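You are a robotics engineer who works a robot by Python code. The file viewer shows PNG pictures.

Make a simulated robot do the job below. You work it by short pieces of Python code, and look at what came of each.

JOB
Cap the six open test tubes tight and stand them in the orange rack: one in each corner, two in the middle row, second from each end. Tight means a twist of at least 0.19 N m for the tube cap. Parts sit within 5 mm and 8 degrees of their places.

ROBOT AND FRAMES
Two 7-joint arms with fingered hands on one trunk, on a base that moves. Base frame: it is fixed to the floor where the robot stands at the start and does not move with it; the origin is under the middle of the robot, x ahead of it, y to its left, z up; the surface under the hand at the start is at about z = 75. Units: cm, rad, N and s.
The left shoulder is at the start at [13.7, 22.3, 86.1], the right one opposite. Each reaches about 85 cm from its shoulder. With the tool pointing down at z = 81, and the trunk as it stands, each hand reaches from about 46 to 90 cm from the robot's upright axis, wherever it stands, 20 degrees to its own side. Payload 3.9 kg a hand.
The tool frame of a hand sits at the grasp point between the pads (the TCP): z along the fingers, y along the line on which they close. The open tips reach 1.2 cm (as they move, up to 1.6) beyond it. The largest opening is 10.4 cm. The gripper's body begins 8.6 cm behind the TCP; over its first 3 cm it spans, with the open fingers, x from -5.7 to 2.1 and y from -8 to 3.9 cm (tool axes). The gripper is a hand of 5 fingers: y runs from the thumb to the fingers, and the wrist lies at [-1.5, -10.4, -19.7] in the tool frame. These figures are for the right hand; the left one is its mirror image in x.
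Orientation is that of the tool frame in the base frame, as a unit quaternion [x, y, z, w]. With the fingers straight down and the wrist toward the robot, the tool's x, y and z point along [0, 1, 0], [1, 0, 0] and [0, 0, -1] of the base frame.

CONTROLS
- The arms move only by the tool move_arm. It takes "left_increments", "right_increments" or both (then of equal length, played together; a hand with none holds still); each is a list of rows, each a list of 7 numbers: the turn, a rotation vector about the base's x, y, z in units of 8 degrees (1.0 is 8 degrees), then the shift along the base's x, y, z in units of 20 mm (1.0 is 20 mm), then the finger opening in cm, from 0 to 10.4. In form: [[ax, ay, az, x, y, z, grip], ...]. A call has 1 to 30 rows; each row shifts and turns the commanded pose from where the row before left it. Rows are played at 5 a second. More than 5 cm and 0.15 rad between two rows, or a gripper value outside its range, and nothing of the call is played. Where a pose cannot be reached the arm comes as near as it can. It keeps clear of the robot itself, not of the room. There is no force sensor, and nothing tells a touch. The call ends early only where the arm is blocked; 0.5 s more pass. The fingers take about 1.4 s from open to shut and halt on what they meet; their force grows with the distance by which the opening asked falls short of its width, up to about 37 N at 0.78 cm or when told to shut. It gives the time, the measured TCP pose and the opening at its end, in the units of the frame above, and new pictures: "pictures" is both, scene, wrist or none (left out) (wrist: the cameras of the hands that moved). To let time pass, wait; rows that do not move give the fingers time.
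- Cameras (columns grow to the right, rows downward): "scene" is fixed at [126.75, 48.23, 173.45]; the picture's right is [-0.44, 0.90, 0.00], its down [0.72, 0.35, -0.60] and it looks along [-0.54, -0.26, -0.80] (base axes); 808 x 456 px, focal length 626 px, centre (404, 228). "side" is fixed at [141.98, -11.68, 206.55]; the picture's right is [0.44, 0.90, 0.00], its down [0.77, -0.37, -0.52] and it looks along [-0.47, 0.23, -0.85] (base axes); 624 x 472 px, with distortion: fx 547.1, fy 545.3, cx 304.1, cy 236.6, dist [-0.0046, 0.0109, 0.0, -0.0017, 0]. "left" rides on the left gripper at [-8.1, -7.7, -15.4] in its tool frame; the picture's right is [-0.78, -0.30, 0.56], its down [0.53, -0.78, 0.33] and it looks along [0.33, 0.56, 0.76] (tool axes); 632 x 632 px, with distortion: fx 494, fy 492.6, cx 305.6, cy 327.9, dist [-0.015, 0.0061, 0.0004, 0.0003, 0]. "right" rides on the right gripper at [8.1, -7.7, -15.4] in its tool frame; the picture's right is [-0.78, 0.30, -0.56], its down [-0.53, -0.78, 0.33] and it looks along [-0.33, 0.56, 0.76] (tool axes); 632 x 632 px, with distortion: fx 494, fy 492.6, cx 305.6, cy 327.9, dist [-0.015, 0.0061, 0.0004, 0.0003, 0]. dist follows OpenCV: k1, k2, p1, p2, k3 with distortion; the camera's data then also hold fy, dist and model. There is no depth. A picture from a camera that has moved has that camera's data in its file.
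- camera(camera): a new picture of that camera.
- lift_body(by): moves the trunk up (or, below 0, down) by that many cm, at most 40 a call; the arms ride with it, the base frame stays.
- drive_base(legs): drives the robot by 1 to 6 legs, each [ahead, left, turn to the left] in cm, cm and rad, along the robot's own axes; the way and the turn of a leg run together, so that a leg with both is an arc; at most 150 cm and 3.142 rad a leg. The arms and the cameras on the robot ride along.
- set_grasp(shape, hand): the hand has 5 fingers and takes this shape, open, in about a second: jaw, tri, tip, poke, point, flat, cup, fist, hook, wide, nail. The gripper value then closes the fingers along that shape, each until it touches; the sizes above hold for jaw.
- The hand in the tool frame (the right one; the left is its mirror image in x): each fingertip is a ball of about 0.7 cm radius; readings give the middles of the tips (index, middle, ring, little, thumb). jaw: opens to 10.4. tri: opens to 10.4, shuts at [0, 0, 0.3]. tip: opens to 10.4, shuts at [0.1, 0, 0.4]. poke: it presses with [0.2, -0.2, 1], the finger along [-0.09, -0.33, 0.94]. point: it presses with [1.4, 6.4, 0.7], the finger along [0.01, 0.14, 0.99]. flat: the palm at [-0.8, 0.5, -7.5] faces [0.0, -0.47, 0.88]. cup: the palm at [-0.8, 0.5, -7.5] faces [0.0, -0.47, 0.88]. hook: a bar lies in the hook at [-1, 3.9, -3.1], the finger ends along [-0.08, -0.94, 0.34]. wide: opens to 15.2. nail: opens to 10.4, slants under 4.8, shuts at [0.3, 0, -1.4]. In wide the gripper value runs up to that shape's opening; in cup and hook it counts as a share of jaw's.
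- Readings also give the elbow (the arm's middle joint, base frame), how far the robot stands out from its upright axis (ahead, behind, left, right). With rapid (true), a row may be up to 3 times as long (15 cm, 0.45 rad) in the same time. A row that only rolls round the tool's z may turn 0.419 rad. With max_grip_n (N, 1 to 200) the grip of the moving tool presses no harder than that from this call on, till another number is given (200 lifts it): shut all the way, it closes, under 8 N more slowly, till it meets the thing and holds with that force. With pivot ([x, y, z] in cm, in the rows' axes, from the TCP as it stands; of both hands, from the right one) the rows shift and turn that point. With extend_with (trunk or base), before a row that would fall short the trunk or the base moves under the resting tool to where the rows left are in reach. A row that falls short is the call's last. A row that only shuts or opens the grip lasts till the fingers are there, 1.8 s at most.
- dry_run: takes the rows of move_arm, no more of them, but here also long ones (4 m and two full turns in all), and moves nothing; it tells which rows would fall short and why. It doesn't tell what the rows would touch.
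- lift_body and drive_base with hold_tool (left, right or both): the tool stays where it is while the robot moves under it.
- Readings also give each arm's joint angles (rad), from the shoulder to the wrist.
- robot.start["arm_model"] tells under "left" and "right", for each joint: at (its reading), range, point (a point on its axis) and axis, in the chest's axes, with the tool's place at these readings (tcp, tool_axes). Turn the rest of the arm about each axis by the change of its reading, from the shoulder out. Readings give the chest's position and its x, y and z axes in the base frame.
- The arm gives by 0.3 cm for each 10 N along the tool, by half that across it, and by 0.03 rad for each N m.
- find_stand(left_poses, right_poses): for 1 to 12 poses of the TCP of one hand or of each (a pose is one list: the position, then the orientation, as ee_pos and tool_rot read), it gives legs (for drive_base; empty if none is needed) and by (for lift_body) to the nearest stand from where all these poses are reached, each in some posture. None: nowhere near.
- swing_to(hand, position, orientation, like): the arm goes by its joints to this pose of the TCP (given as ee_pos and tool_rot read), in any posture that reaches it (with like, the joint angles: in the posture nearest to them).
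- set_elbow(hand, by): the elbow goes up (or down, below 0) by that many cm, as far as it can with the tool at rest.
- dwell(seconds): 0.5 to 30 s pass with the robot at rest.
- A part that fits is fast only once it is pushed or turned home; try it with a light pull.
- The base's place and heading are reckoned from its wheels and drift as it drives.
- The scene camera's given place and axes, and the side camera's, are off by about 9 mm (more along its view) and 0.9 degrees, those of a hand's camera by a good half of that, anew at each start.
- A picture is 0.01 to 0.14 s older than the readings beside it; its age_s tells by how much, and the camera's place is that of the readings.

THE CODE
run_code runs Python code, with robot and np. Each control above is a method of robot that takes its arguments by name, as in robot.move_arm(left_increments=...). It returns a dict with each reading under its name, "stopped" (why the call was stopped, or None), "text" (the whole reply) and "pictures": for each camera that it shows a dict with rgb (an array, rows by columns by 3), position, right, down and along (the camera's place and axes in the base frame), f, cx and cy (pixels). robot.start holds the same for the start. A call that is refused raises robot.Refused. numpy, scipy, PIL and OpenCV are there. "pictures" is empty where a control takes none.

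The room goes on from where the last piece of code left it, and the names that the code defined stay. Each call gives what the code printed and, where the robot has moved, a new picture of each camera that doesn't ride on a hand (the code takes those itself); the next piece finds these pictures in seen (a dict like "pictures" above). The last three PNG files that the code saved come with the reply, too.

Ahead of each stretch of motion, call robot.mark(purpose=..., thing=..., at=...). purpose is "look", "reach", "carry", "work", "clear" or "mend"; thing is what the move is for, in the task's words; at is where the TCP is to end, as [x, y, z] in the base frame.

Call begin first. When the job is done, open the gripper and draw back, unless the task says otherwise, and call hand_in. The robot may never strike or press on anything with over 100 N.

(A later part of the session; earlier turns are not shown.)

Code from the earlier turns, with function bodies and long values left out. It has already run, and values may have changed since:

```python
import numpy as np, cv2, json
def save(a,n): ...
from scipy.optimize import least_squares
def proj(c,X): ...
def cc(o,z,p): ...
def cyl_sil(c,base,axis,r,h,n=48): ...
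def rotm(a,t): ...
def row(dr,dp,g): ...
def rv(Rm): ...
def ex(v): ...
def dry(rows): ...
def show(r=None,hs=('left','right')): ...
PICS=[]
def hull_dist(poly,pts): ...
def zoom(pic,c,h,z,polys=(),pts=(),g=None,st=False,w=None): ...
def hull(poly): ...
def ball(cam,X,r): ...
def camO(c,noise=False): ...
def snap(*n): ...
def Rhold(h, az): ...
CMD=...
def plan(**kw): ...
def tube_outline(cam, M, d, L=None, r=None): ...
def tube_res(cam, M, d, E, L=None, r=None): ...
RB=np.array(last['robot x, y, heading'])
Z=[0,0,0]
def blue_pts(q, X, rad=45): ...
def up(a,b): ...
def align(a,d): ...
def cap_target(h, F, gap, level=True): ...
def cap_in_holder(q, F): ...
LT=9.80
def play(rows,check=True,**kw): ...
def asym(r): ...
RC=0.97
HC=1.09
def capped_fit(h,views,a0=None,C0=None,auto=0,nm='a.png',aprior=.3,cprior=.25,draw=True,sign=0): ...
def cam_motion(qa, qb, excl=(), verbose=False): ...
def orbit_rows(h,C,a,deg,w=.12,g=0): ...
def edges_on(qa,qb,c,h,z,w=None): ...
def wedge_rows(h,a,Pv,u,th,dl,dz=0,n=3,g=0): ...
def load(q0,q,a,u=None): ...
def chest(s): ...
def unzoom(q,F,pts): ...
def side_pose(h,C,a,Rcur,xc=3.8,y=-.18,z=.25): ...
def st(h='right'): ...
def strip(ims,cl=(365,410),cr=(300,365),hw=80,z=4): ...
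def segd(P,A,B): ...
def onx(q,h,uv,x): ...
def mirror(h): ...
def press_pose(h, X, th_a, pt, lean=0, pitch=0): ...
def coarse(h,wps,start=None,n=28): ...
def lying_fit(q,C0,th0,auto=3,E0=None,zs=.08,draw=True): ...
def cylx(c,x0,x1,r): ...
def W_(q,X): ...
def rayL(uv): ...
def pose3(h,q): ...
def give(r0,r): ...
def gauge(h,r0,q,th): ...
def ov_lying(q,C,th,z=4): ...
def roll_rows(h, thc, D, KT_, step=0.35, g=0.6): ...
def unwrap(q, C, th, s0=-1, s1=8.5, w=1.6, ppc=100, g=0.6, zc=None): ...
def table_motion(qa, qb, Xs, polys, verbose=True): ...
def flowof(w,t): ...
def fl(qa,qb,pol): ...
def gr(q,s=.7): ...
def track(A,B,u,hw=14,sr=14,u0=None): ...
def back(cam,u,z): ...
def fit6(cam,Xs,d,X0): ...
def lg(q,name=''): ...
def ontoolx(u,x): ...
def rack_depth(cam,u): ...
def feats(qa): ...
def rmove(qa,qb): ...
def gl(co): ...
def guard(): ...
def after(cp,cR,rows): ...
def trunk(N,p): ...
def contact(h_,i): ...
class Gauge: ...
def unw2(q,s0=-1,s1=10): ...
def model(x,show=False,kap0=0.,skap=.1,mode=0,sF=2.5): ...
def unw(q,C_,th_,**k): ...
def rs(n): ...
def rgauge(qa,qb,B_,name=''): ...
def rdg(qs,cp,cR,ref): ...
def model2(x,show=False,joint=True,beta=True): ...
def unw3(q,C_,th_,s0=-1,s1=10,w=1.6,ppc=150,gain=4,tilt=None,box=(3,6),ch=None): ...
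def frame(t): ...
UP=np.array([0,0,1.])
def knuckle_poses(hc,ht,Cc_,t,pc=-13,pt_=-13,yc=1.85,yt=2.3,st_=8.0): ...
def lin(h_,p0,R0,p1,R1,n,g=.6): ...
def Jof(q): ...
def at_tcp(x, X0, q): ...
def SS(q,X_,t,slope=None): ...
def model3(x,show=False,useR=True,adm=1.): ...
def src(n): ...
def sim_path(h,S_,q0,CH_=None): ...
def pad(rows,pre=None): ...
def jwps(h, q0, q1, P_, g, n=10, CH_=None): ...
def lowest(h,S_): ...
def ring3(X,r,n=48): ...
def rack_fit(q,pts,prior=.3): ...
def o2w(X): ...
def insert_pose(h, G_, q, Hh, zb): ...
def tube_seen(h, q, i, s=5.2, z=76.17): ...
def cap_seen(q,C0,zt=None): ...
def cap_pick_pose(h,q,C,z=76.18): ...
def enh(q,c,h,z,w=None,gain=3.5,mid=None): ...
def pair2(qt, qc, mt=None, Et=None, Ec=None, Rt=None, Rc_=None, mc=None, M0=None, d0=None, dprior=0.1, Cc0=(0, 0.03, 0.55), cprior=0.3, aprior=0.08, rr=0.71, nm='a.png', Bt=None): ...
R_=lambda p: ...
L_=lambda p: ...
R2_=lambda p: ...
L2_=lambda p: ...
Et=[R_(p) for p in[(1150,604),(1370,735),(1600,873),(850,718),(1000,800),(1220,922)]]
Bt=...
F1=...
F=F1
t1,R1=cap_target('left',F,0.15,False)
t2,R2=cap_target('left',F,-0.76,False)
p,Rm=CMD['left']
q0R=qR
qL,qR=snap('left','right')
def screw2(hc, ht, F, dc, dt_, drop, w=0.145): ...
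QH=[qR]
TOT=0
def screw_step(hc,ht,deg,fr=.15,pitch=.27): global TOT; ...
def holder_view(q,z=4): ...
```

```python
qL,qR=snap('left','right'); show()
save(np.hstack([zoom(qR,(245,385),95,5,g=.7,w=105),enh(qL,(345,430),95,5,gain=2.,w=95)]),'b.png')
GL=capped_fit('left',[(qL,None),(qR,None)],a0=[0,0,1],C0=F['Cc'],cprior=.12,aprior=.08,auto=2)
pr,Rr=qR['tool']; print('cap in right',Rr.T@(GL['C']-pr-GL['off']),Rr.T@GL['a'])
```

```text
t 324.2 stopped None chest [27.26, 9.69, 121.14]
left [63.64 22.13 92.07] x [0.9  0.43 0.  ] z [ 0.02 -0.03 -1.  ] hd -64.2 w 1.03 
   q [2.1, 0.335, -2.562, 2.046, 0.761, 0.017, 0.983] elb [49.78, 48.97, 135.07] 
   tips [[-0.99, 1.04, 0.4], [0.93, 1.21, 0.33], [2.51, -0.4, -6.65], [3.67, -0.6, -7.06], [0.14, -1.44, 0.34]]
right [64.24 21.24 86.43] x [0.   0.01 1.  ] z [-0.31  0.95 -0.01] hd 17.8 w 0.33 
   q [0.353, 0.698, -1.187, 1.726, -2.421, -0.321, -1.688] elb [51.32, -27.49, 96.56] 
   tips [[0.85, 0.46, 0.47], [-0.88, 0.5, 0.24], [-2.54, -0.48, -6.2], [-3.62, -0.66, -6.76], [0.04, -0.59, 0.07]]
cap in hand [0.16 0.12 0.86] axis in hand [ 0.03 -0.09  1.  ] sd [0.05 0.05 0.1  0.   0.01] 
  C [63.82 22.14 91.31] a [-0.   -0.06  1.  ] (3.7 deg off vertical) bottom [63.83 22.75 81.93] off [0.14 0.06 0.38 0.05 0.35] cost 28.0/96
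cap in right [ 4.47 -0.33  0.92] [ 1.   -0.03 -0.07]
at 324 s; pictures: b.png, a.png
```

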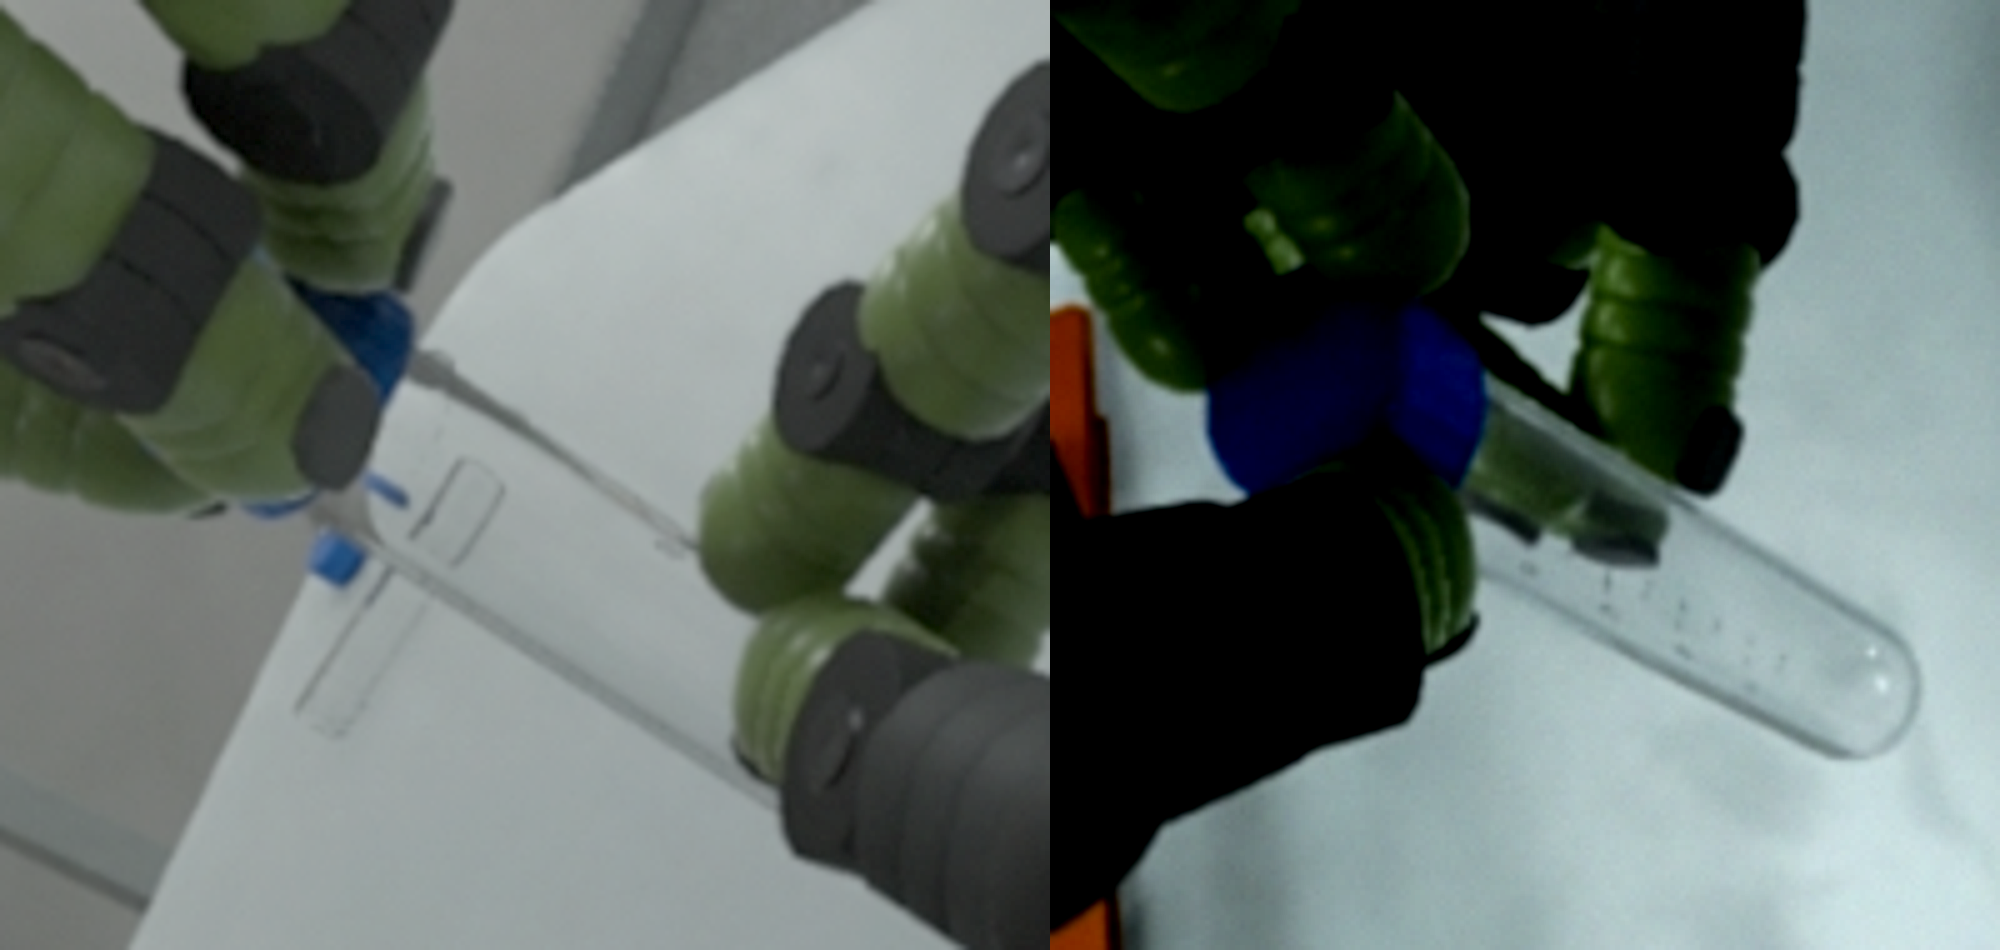

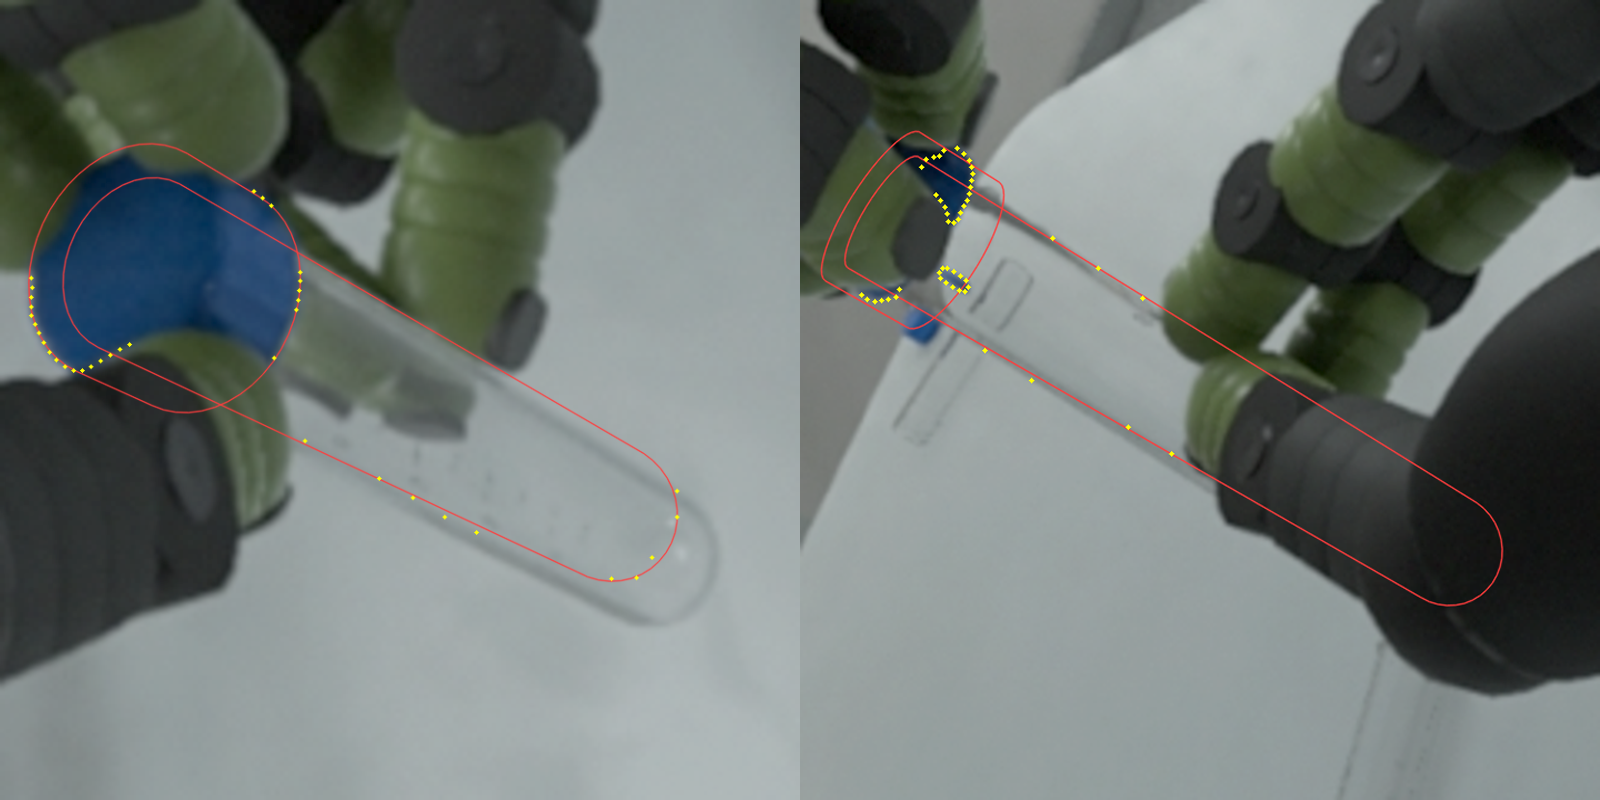

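```python
def hang_fit(qc,qt,Ec,Et,Cc0,Bt=None,gap0=-.7,nm='a.png',a0=None,cprior=.1):
    # tube hanging from the cap in the cap hand; gap: cap's lower rim above the mouth
    pc,Rc=qc['tool']; c1=camO(qc); c20=camO(qt); Bc=blue_pts(qc,pc+Rc@Cc0,45); Bt=np.zeros((0,2)) if Bt is None else np.array(Bt)
    def un(x):
        c2=dict(c20); c2['position']=c20['position']+x[6:9]; C=pc+Rc@x[:3]; a=up(*x[3:5]); return C,a,C-a*(HC/2+x[5]),c2
    def f(x):
        C,a,M,c2=un(x); r=[(x[:3]-Cc0)/cprior,x[3:5]/.3,[(x[5]-gap0)/.2],x[6:9]/.11]
        for cam,B,E in((c1,Bc,Ec),(c2,Bt,Et)):
            if len(B): r.append(asym(hull_dist(cyl_sil(cam,C-a*HC/2,a,RC,HC),B)/.5)*.4)
            if len(E): r.append(tube_res(cam,M,a,np.array(E),L=LT,r=.78)/.7)
        return np.concatenate(r)
    s=least_squares(f,np.r_[Cc0,0,0,gap0,0,0,0],loss='soft_l1',f_scale=1.5); C,a,M,c2=un(s.x); pt_,Rt_=qt['tool']; off=s.x[6:9]
    o=dict(C=C,a=a,d=a,M=M,gap=s.x[5],Cc=s.x[:3],ac=Rc.T@a,off=off,Mt=Rt_.T@(M-pt_-off),dt=Rt_.T@a)
    o['X0']=o['Mt']-o['dt']*o['Mt'][0]/o['dt'][0]
    print('cap',C,'a',a,'gap %.2f'%s.x[5],'in cap hand',o['Cc'],o['ac'],'\nin holder: mouth',o['Mt'],o['dt'],'axis at x=0',o['X0'],'off',off,'cost %.1f/%d'%(s.cost,len(s.fun)))
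    ims=[]
    for q,cam,B,E in((qc,c1,Bc,Ec),(qt,c2,Bt,Et)):
        u_=proj(cam,[M-a*8,C]); cen=u_.mean(0); hw=int(max(np.abs(u_-cen).max()+35,60))
        ims.append(cv2.resize(zoom(q,cen,hw,5,[tube_outline(cam,M,a,L=LT,r=.78)[0],hull(cyl_sil(cam,C-a*HC/2,a,RC,HC))],list(B)+list(E),g=.7),(850,850),interpolation=cv2.INTER_AREA))
    save(np.hstack(ims),nm); return o
R_=lambda p:cc((140,290),5,p); L_=lambda p:cc((250,335),5,(p[0]-1050,p[1]))
Hf=hang_fit(qL,qR,[L_(p) for p in[(1550,415),(1700,500),(1850,595),(1900,630),(1922,685),(1905,735),(1860,760),(1800,742),(1700,695),(1600,643),(1500,590)]],
  [R_(p) for p in[(500,405),(600,472),(690,538),(430,603),(600,703),(760,803)]],F['Cc'],[R_(p) for p in[(412,320),(400,300),(408,350),(385,400),(300,505),(265,515),(245,508)]])
```

```text
cap [63.76 22.17 91.4 ] a [ 0.03 -0.1   0.99] gap -0.63 in cap hand [0.11 0.07 0.77] [-0.02  0.14 -0.99] 
in holder: mouth [ 5.03 -0.23  1.  ] [ 0.99 -0.01 -0.11] axis at x=0 [ 0.   -0.2   1.57] off [-0.01 -0.03 -0.01] cost 6.0/60
at 324 s; pictures: a.png
```

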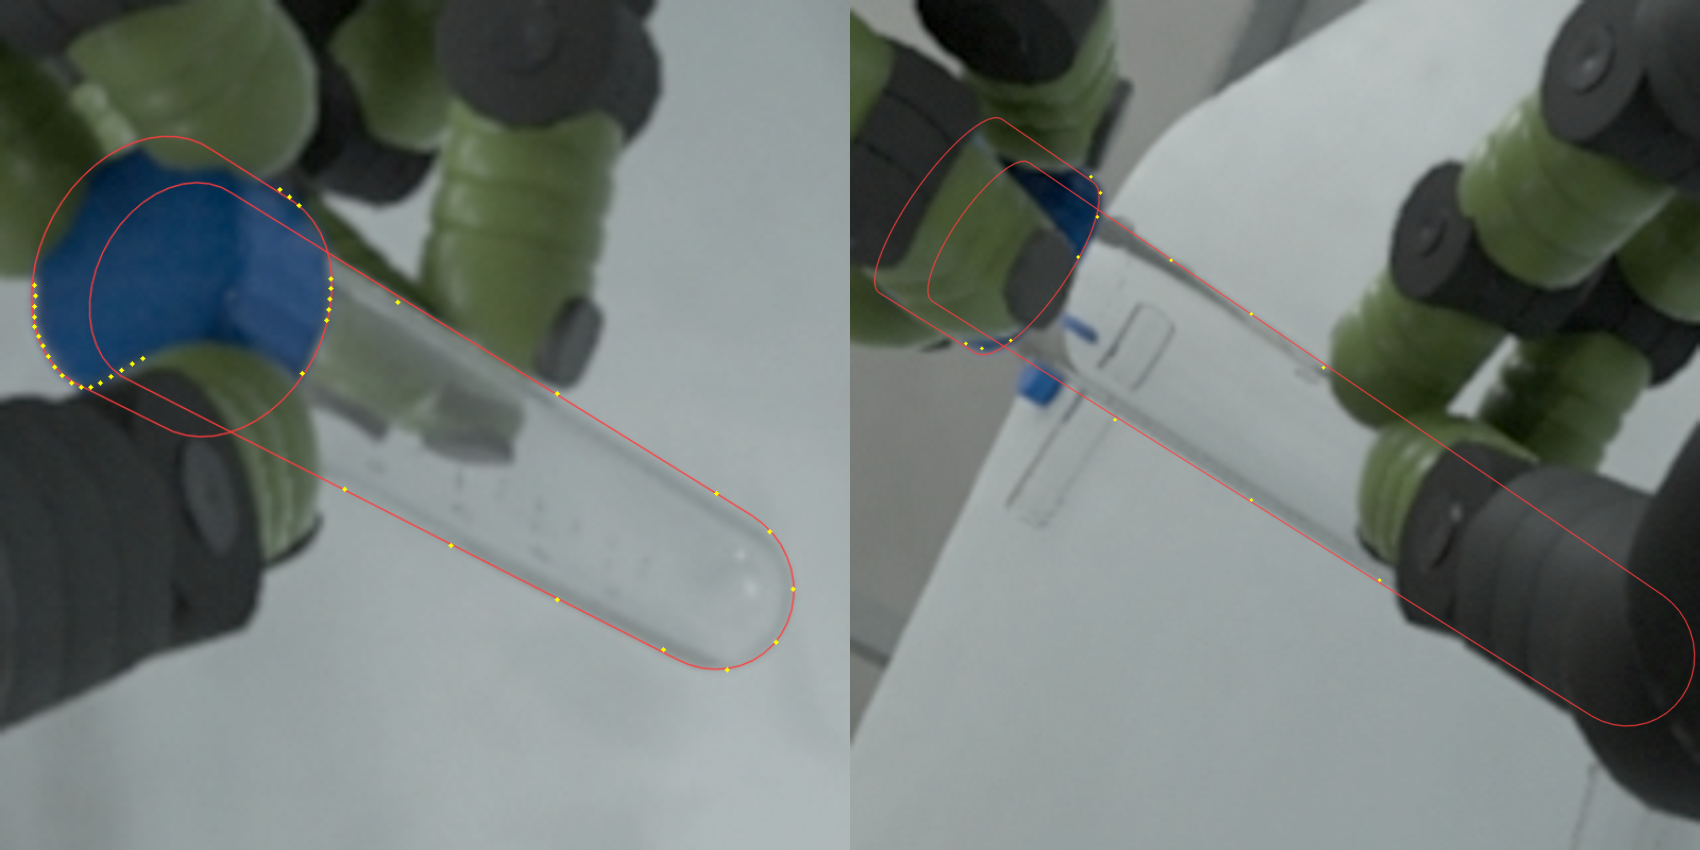

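```python
robot.mark(purpose='mend',thing='grip the second tube again after it slid out of the fingertips',at=[float(v) for v in Hf['M']-Hf['a']*5.1])
play({'right':[row(Z,Z,3.6)]},free=False)
qL,qR=snap('left','right'); st('left')
save(np.hstack([zoom(qR,(245,385),95,5,g=.7,w=105),enh(qL,(345,430),95,5,gain=2.,w=95)]),'b.png')
```

```text
right err [ 0.1  -0.04 -0.13] [ 0.  0. -0.]
   left w 1.09 I [-0.99, 1.04, 0.4] M [0.93, 1.21, 0.33] T [0.14, -1.44, 0.34]
at 326 s; pictures: scene, side, b.png
```

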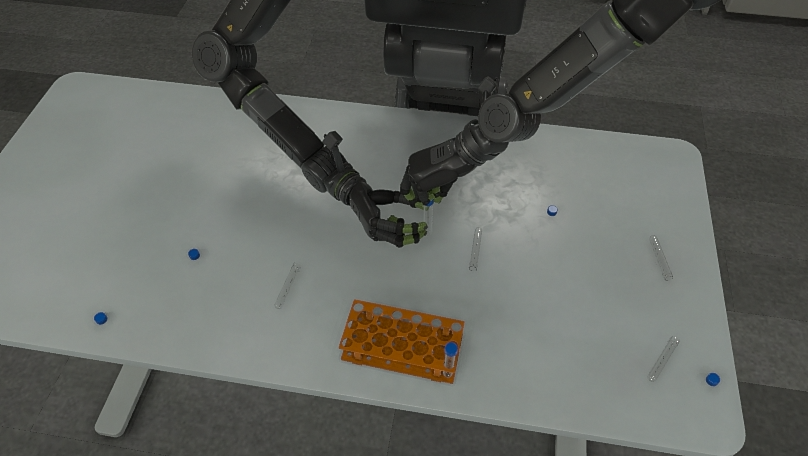

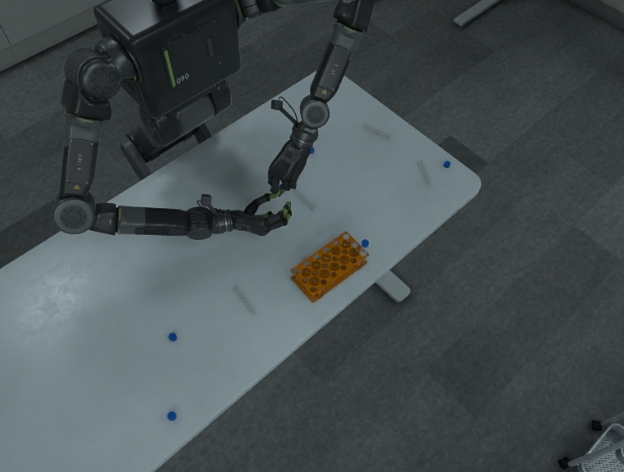

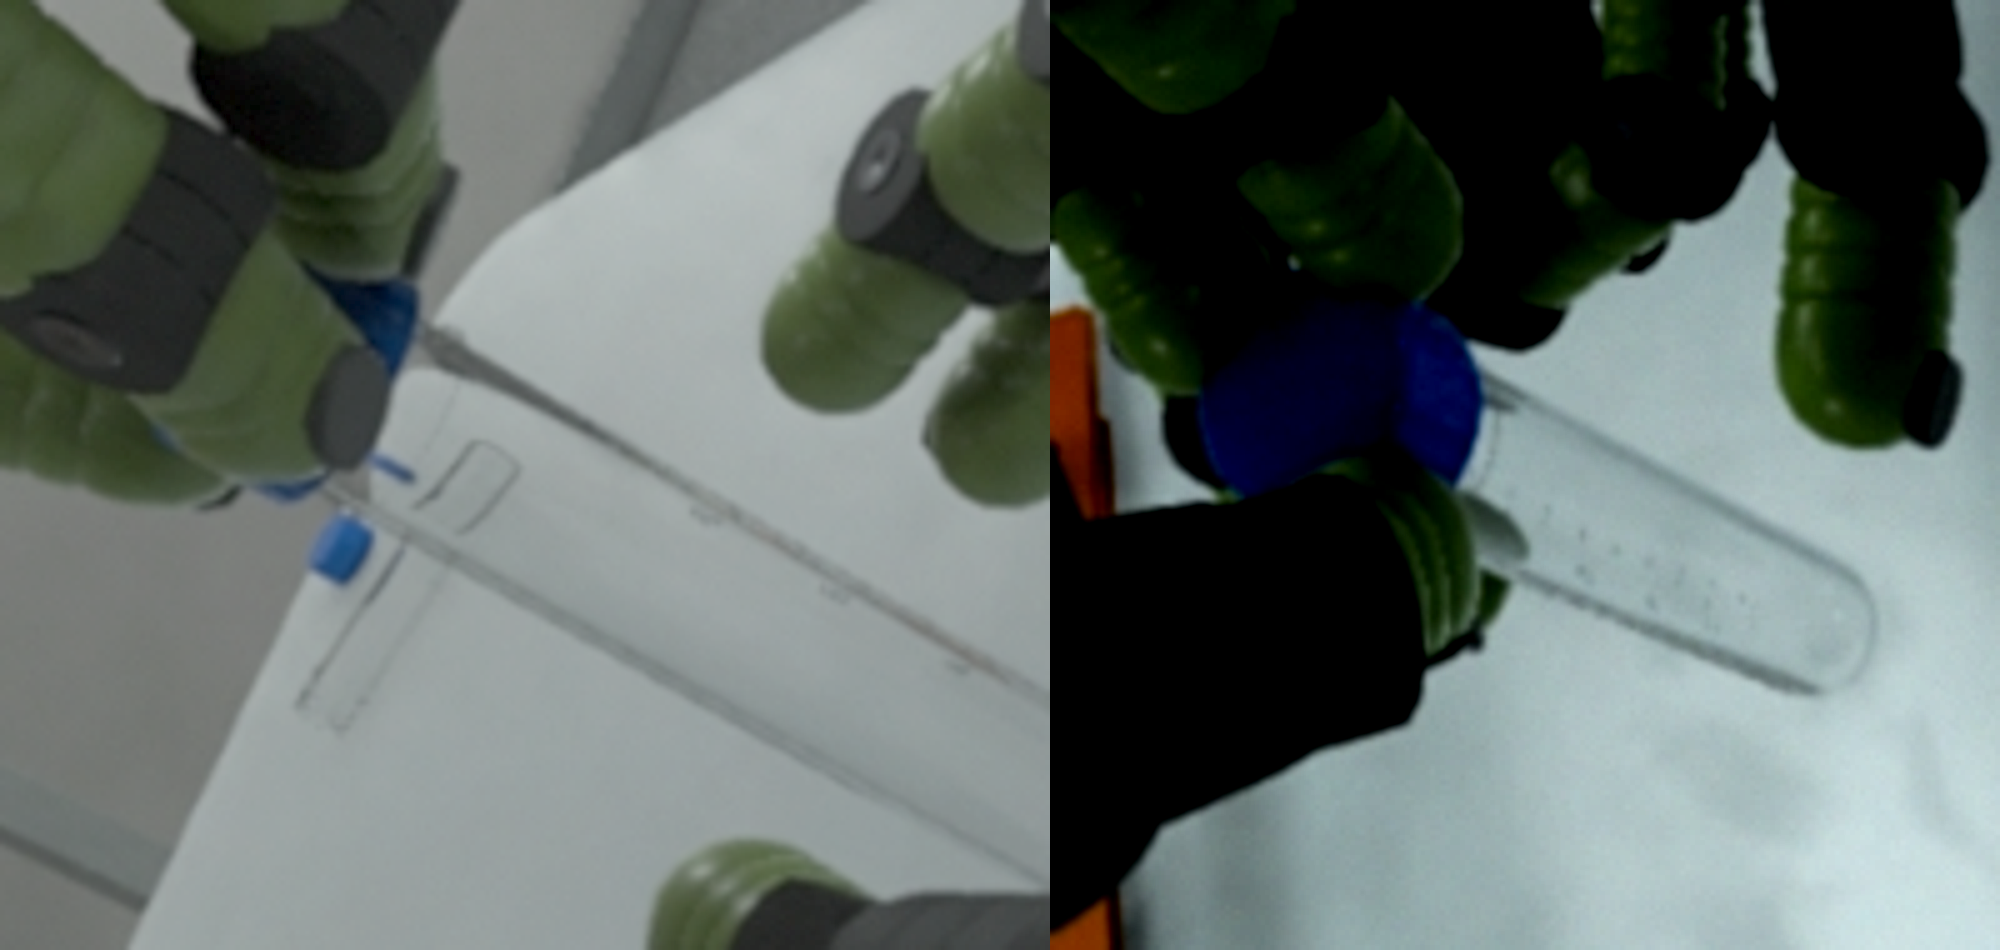

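```python
Hf=hang_fit(qL,qR,[L_(p) for p in[(1520,393),(1650,465),(1800,550),(1855,585),(1877,625),(1862,668),(1822,692),(1750,672),(1650,630),(1560,592)]],
  [R_(p) for p in[(520,385),(700,487),(1000,668),(420,547),(650,678),(1000,868)]],F['Cc'],[R_(p) for p in[(415,290),(412,330),(390,375),(300,497),(275,495),(262,488),(160,435)]],gap0=-.63)
pl,Rl=CMD['left']; pr,Rr=CMD['right']
# left: unwind about the tube's axis and end with the tube plumb
piv=pl+Rl@Hf['Cc']; dR=align(Hf['a'],UP*1.)
wl=[]
for t in np.linspace(0,1,9)[1:]:
    Rn=ex(rv(dR)*t)@rotm(Hf['a'],np.radians(128)*t)@Rl; wl.append((piv-Rn@Hf['Cc'],Rn,0))
Rr2=Rhold('right',RB[2]+np.radians(45))
Xt=pr+Rr@(Hf['Mt']+Hf['dt']*(HC/2+Hf['gap']))-UP*(HC/2+Hf['gap']+5.1)
pr2=Xt-Rr2@np.array([0,-.05,.1])
rows,S=plan(left=wl,right=[(pr2,Rr2,3.4)],smooth=0.8); print(len(rows['left']),pr2-pr,dry(rows))
```

```text
cap [63.92 22.16 91.39] a [-0.02 -0.03  1.  ] gap -0.62 in cap hand [0.18 0.1  0.8 ] [-0.03  0.05 -1.  ] 
in holder: mouth [ 5.01 -0.09  0.99] [ 1.   -0.04 -0.03] axis at x=0 [0.   0.1  1.14] off [-0.   -0.11 -0.01] cost 22.2/70
18 [-0.32  0.87 -0.09] every row is in reach
at 326 s; pictures: scene, side, a.png
```

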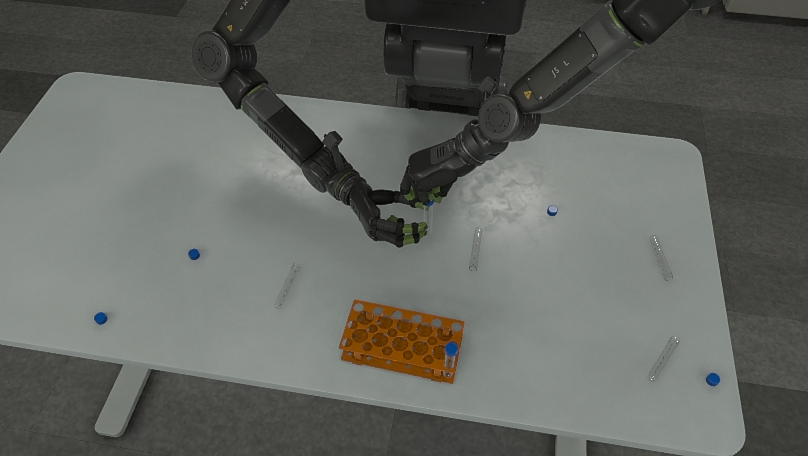

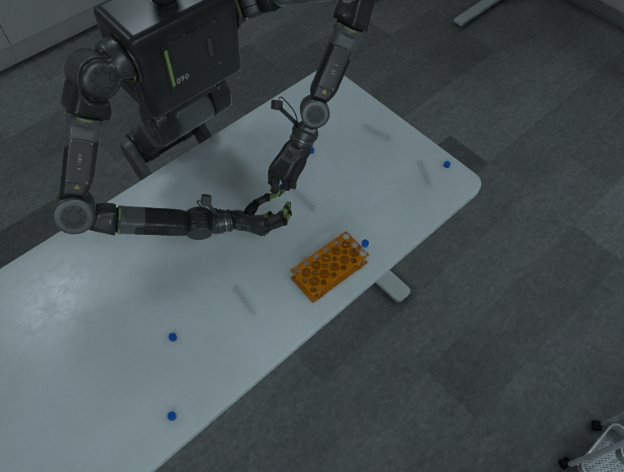

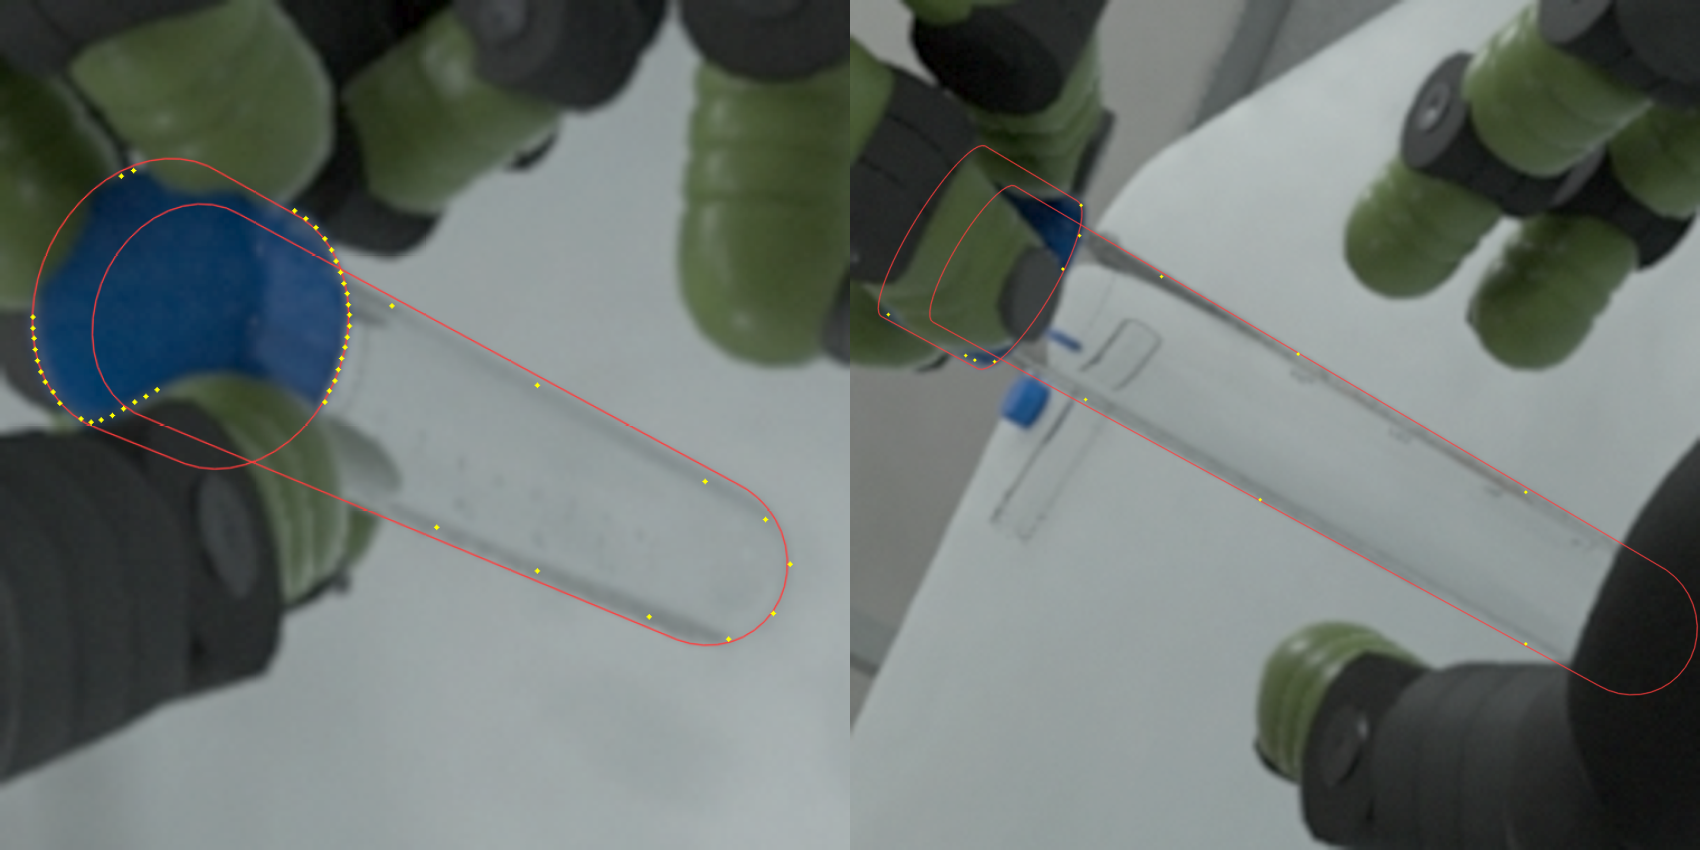

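```python
qL0,qR0,Hf0=qL,qR,Hf
play(rows,free=False); show()
qL,qR=snap('left','right')
save(np.hstack([zoom(qR,(245,385),95,5,g=.7,w=105),enh(qL,(345,430),95,5,gain=2.,w=95)]),'b.png')
```

```text
left err [-0.01  0.02 -0.06] [ 0.01  0.   -0.  ]
   right err [ 0.05  0.02 -0.05] [-0.    0.    0.01]
t 330.2 stopped None chest [27.11, 9.64, 121.05]
left [63.96 21.84 92.14] x [-0.9   0.44 -0.03] z [ 0.05  0.04 -1.  ] hd 63.7 w 1.09 
   q [1.578, 0.079, -1.881, 1.95, 1.145, -1.923, 2.737] elb [56.55, 41.83, 120.27] 
   tips [[-0.99, 1.04, 0.4], [0.82, 1.24, 0.29], [2.51, -0.4, -6.65], [3.67, -0.6, -7.06], [0.14, -1.44, 0.34]]
right [63.83 22.26 86.43] x [0. 0. 1.] z [-0.12  0.99 -0.  ] hd 7.1 w 3.43 
   q [0.033, 0.529, -0.853, 1.801, -2.334, -0.176, -2.018] elb [42.58, -25.08, 91.94] 
   tips [[0.92, 2.52, 0.47], [-0.89, 2.46, 0.33], [-2.55, -0.7, -5.48], [-3.62, -0.81, -6.22], [0.01, -2.56, 0.3]]
at 330 s; pictures: scene, side, b.png
```

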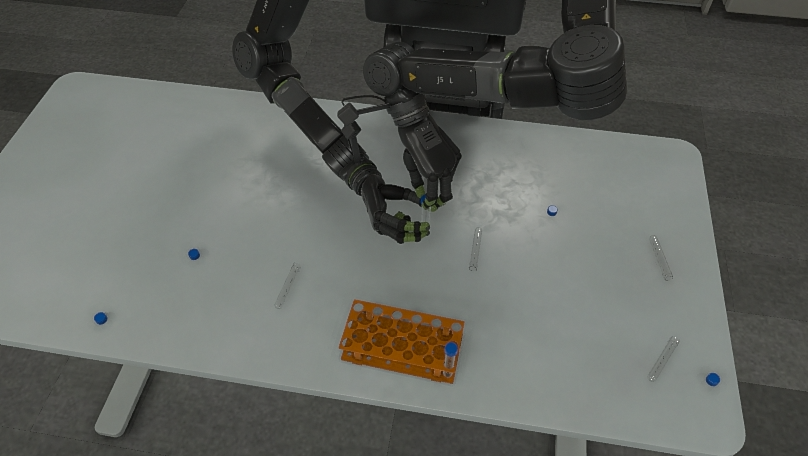

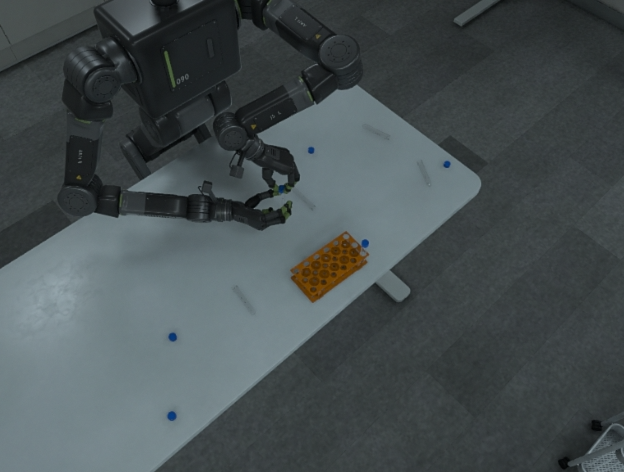

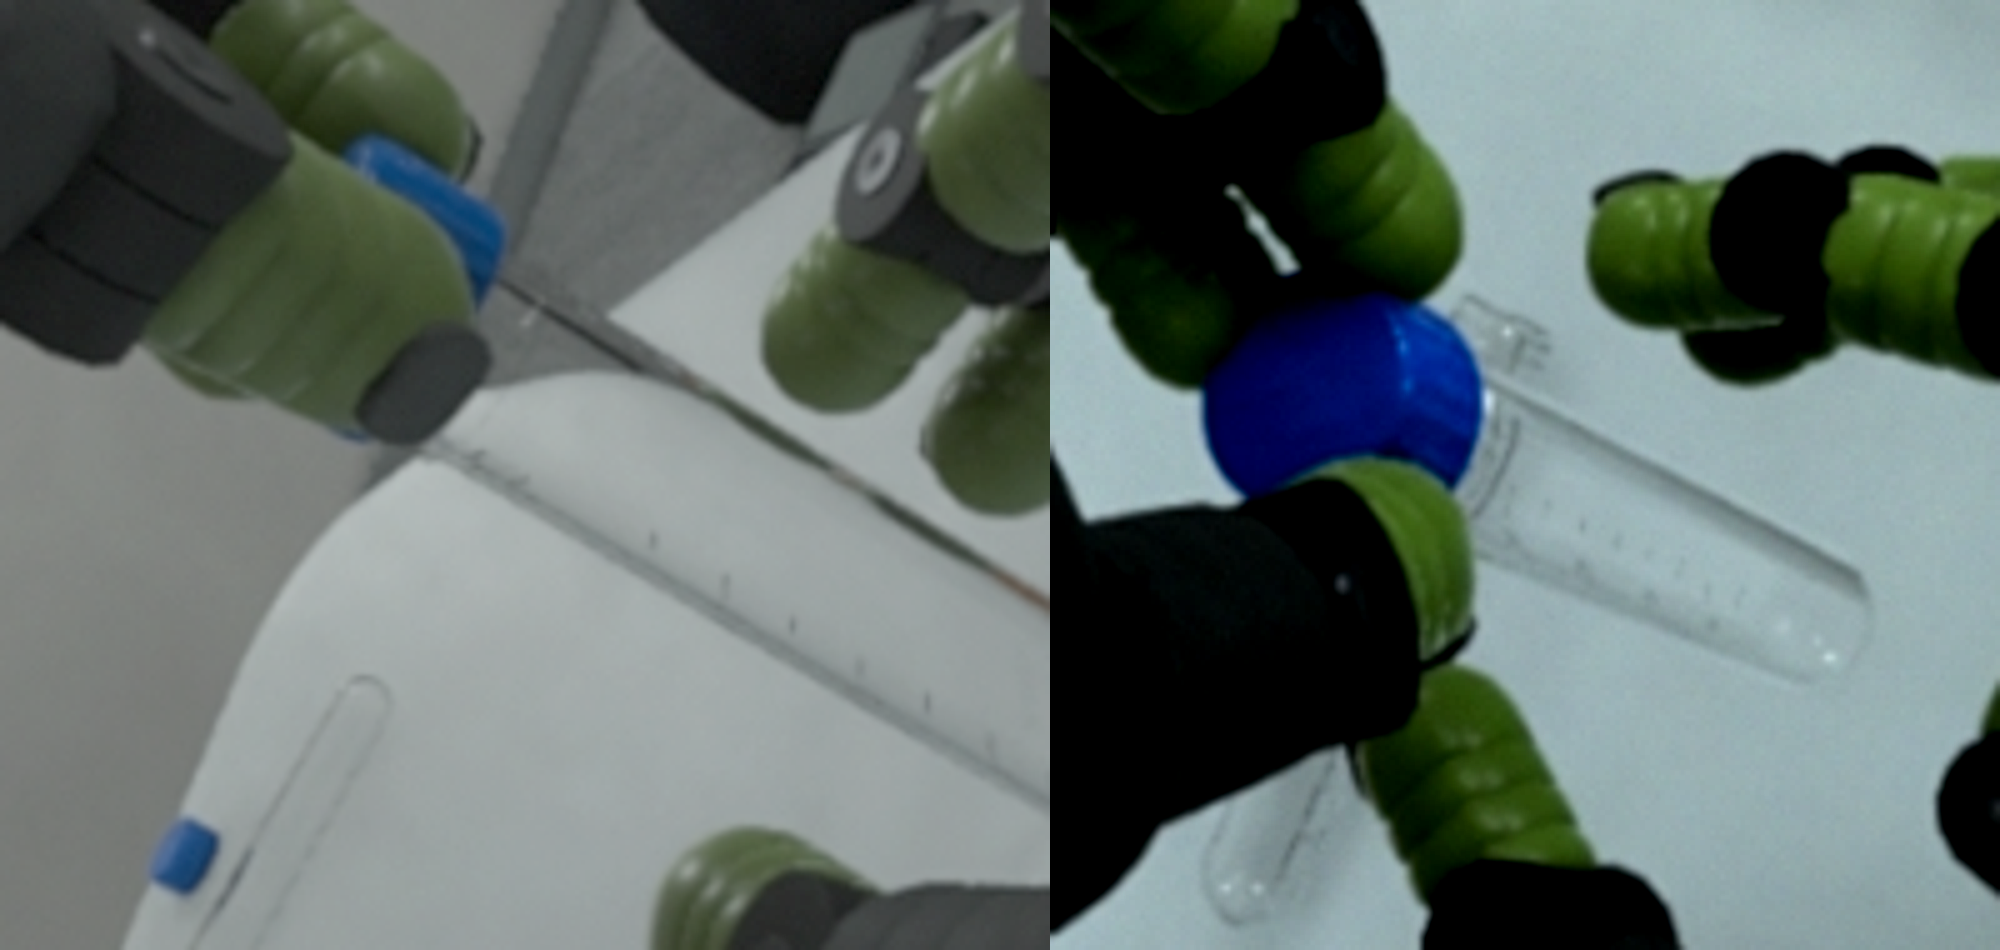

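```python
EcH=[L_(p) for p in[(1520,388),(1650,458),(1800,542),(1855,578),(1873,620),(1858,662),(1815,685),(1750,668),(1650,630),(1560,590)]]
Hf=hang_fit(qL,qR,EcH,[R_(p) for p in[(620,325),(800,445),(1000,565),(500,497),(750,645),(1000,790)]],F['Cc'],[R_(p) for p in[(345,155),(365,135),(420,160),(490,205),(505,235),(495,275),(478,305),(345,437),(362,440)]],gap0=-.63,cprior=.2)
for q in(qL0,qL,qR0,qR): print(q['name'],q['tool'][0],q['p_cam'],q['state'][q['name']+'_ee_pos'])
print(CMD['left'][0],CMD['right'][0])
def tips_seen(qv,h):
    cam=camO(qv); o=[q for q in PICS if q['name']==h and q['state']['time']==qv['state']['time']][-1]; p,Rm=o['tool']
    T=p+np.array(qv['state'][h+'_fingertips'])@Rm.T; return [ball(cam,X,.66) for X in T[[0,1,4]]]
save(np.hstack([zoom(q,(365,420),90,5,tips_seen(q,'right'),g=.7) for q in(qL0,qL)]),'b.png')
```

```text
cap [63.93 22.15 91.29] a [-0.   -0.01  1.  ] gap -0.65 in cap hand [0.19 0.11 0.85] [-0.03  0.04 -1.  ] 
in holder: mouth [ 4.99  0.2  -0.15] [ 1.   -0.   -0.02] axis at x=0 [ 0.    0.22 -0.07] off [-0.13  0.02 -0.08] cost 14.9/76
left [63.7  22.2  92.19] [63.74 22.29 92.31] [63.66, 22.11, 92.07]
left [64.   21.94 92.14] [64.05 22.04 92.14] [63.96, 21.84, 92.14]
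right [64.29 21.31 86.48] [64.38 21.3  86.51] [64.2, 21.32, 86.44]
right [63.83 22.23 86.49] [63.83 22.21 86.55] [63.83, 22.26, 86.43]
[63.97 21.82 92.2 ] [63.78 22.24 86.48]
at 330 s; pictures: a.png, b.png
```

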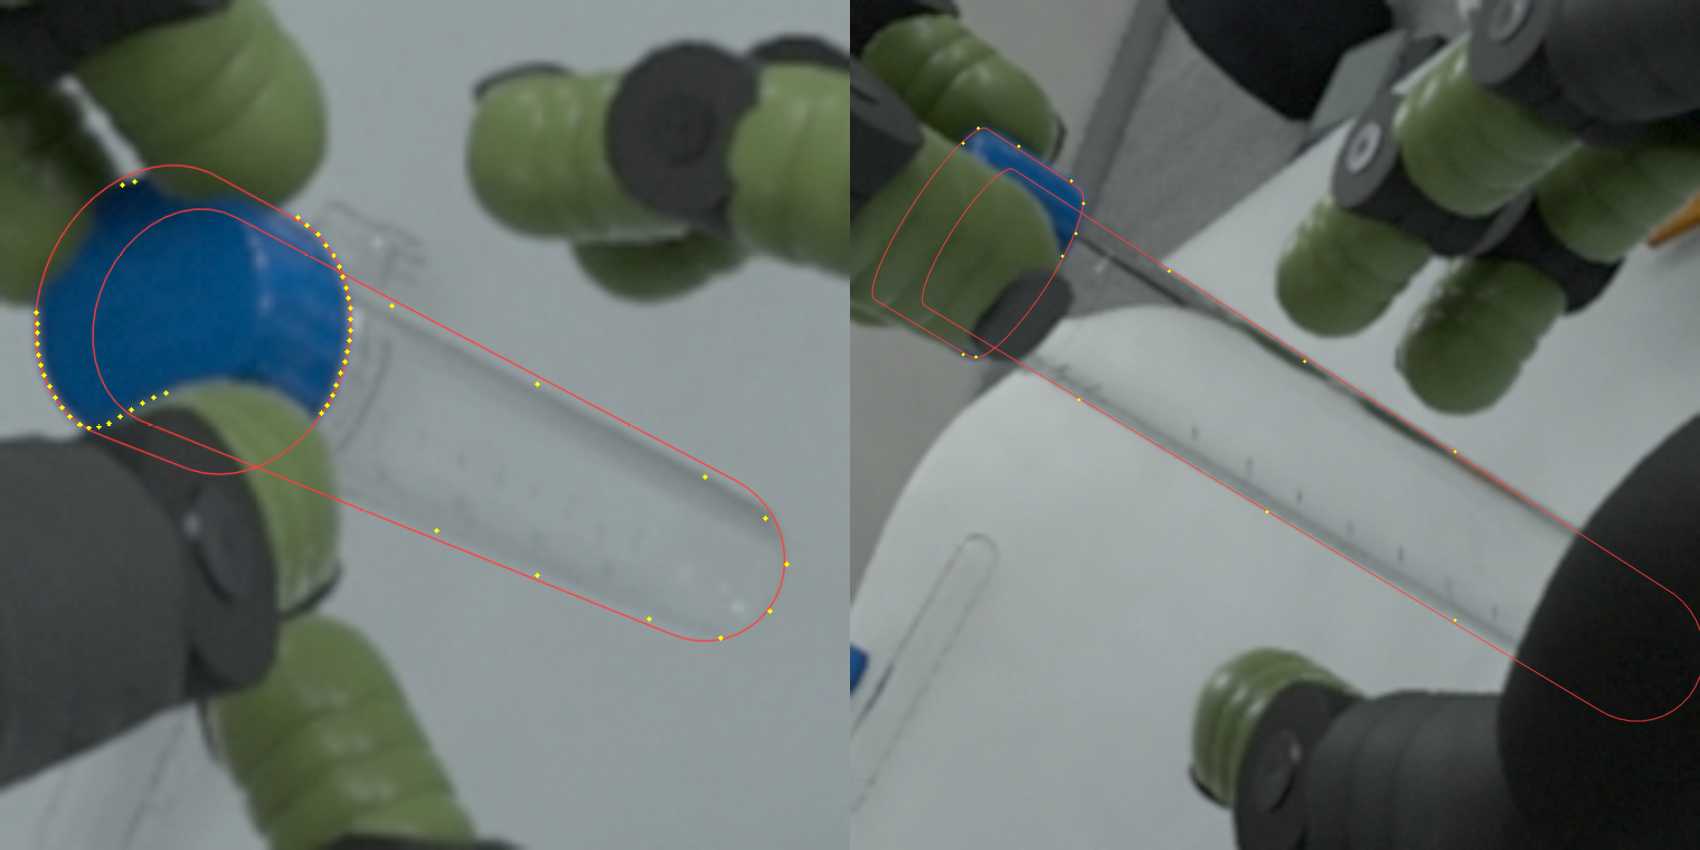

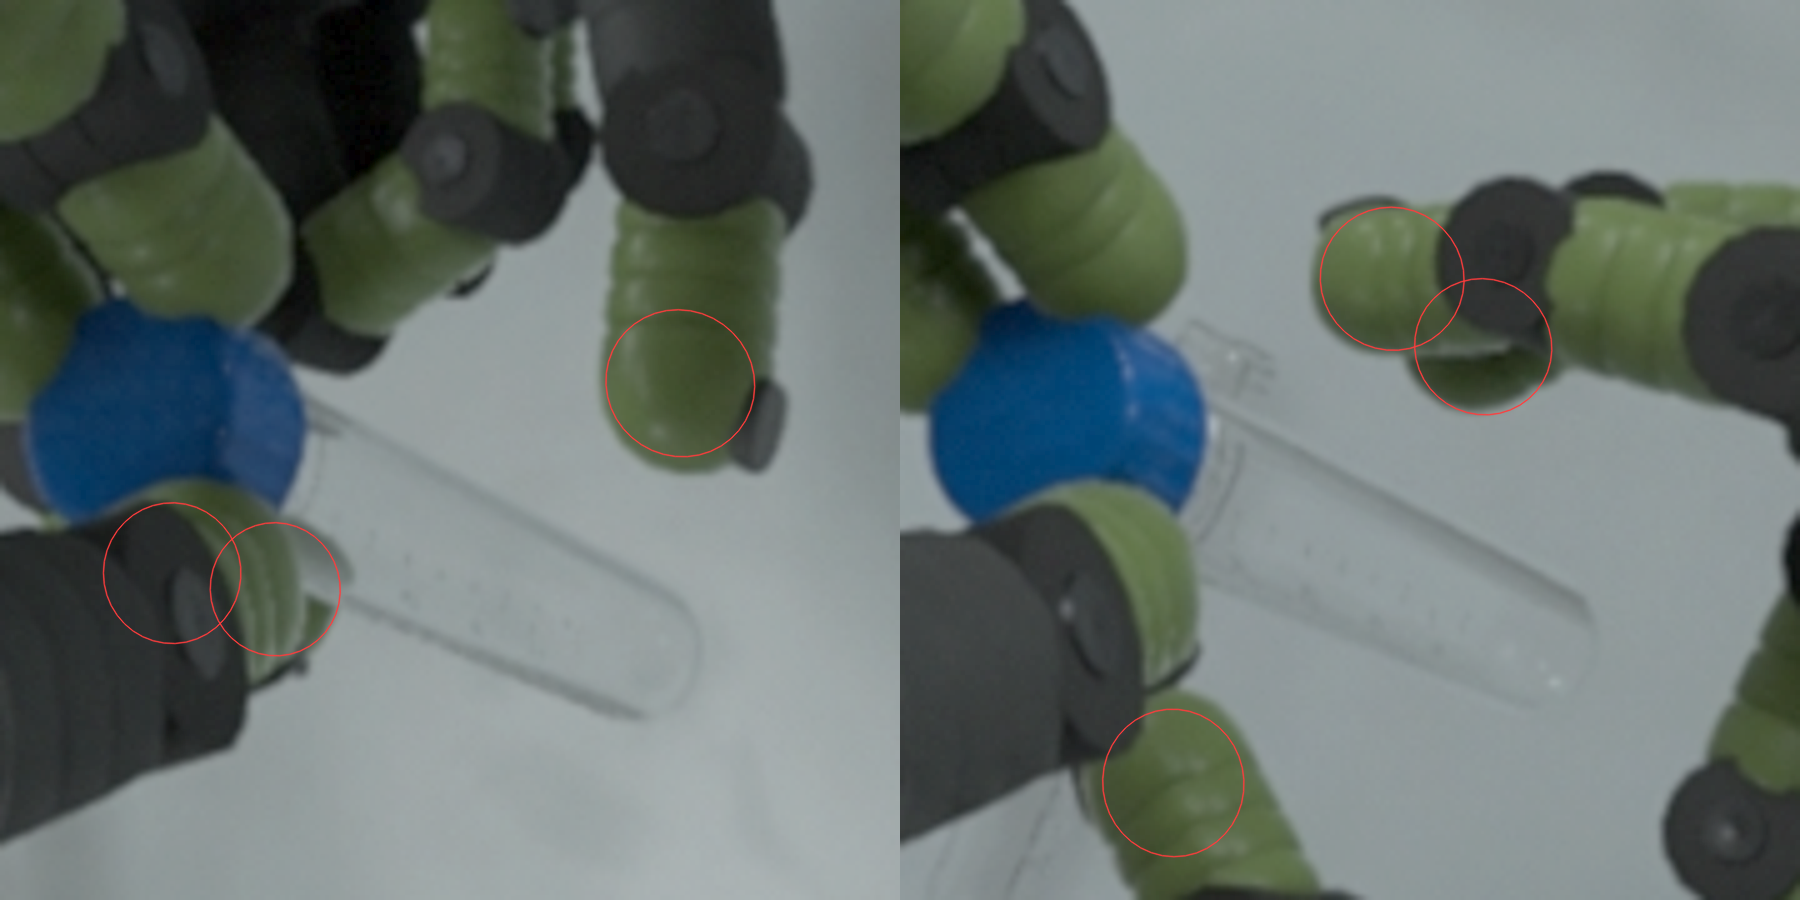

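```python
pr,Rr=CMD['right']
play({'right':[row(Z,Rr@[0,.2,-.17],2.6)]},free=False)
play({'right':[row(Z,Z,0)]},free=False,max_grip_n=8); last=robot.dwell(seconds=.6); st('right'); st('left')
qL,qR=snap('left','right')
save(np.hstack([zoom(qR,(245,385),95,5,g=.7,w=105),enh(qL,(345,430),95,5,gain=2.,w=95)]),'b.png')
```

```text
right err [ 0.09 -0.03 -0.04] [-0.    0.01  0.  ]
   right err [ 0.09 -0.03 -0.06] [-0.    0.    0.01]
   right w 0.69 I [0.85, 0.8, 0.22] M [-0.88, 0.5, 0.17] T [0.06, -0.81, 0.16]
   left w 1.08 I [-0.99, 1.04, 0.4] M [0.82, 1.24, 0.29] T [0.14, -1.44, 0.34]
at 333 s; pictures: scene, side, b.png
```

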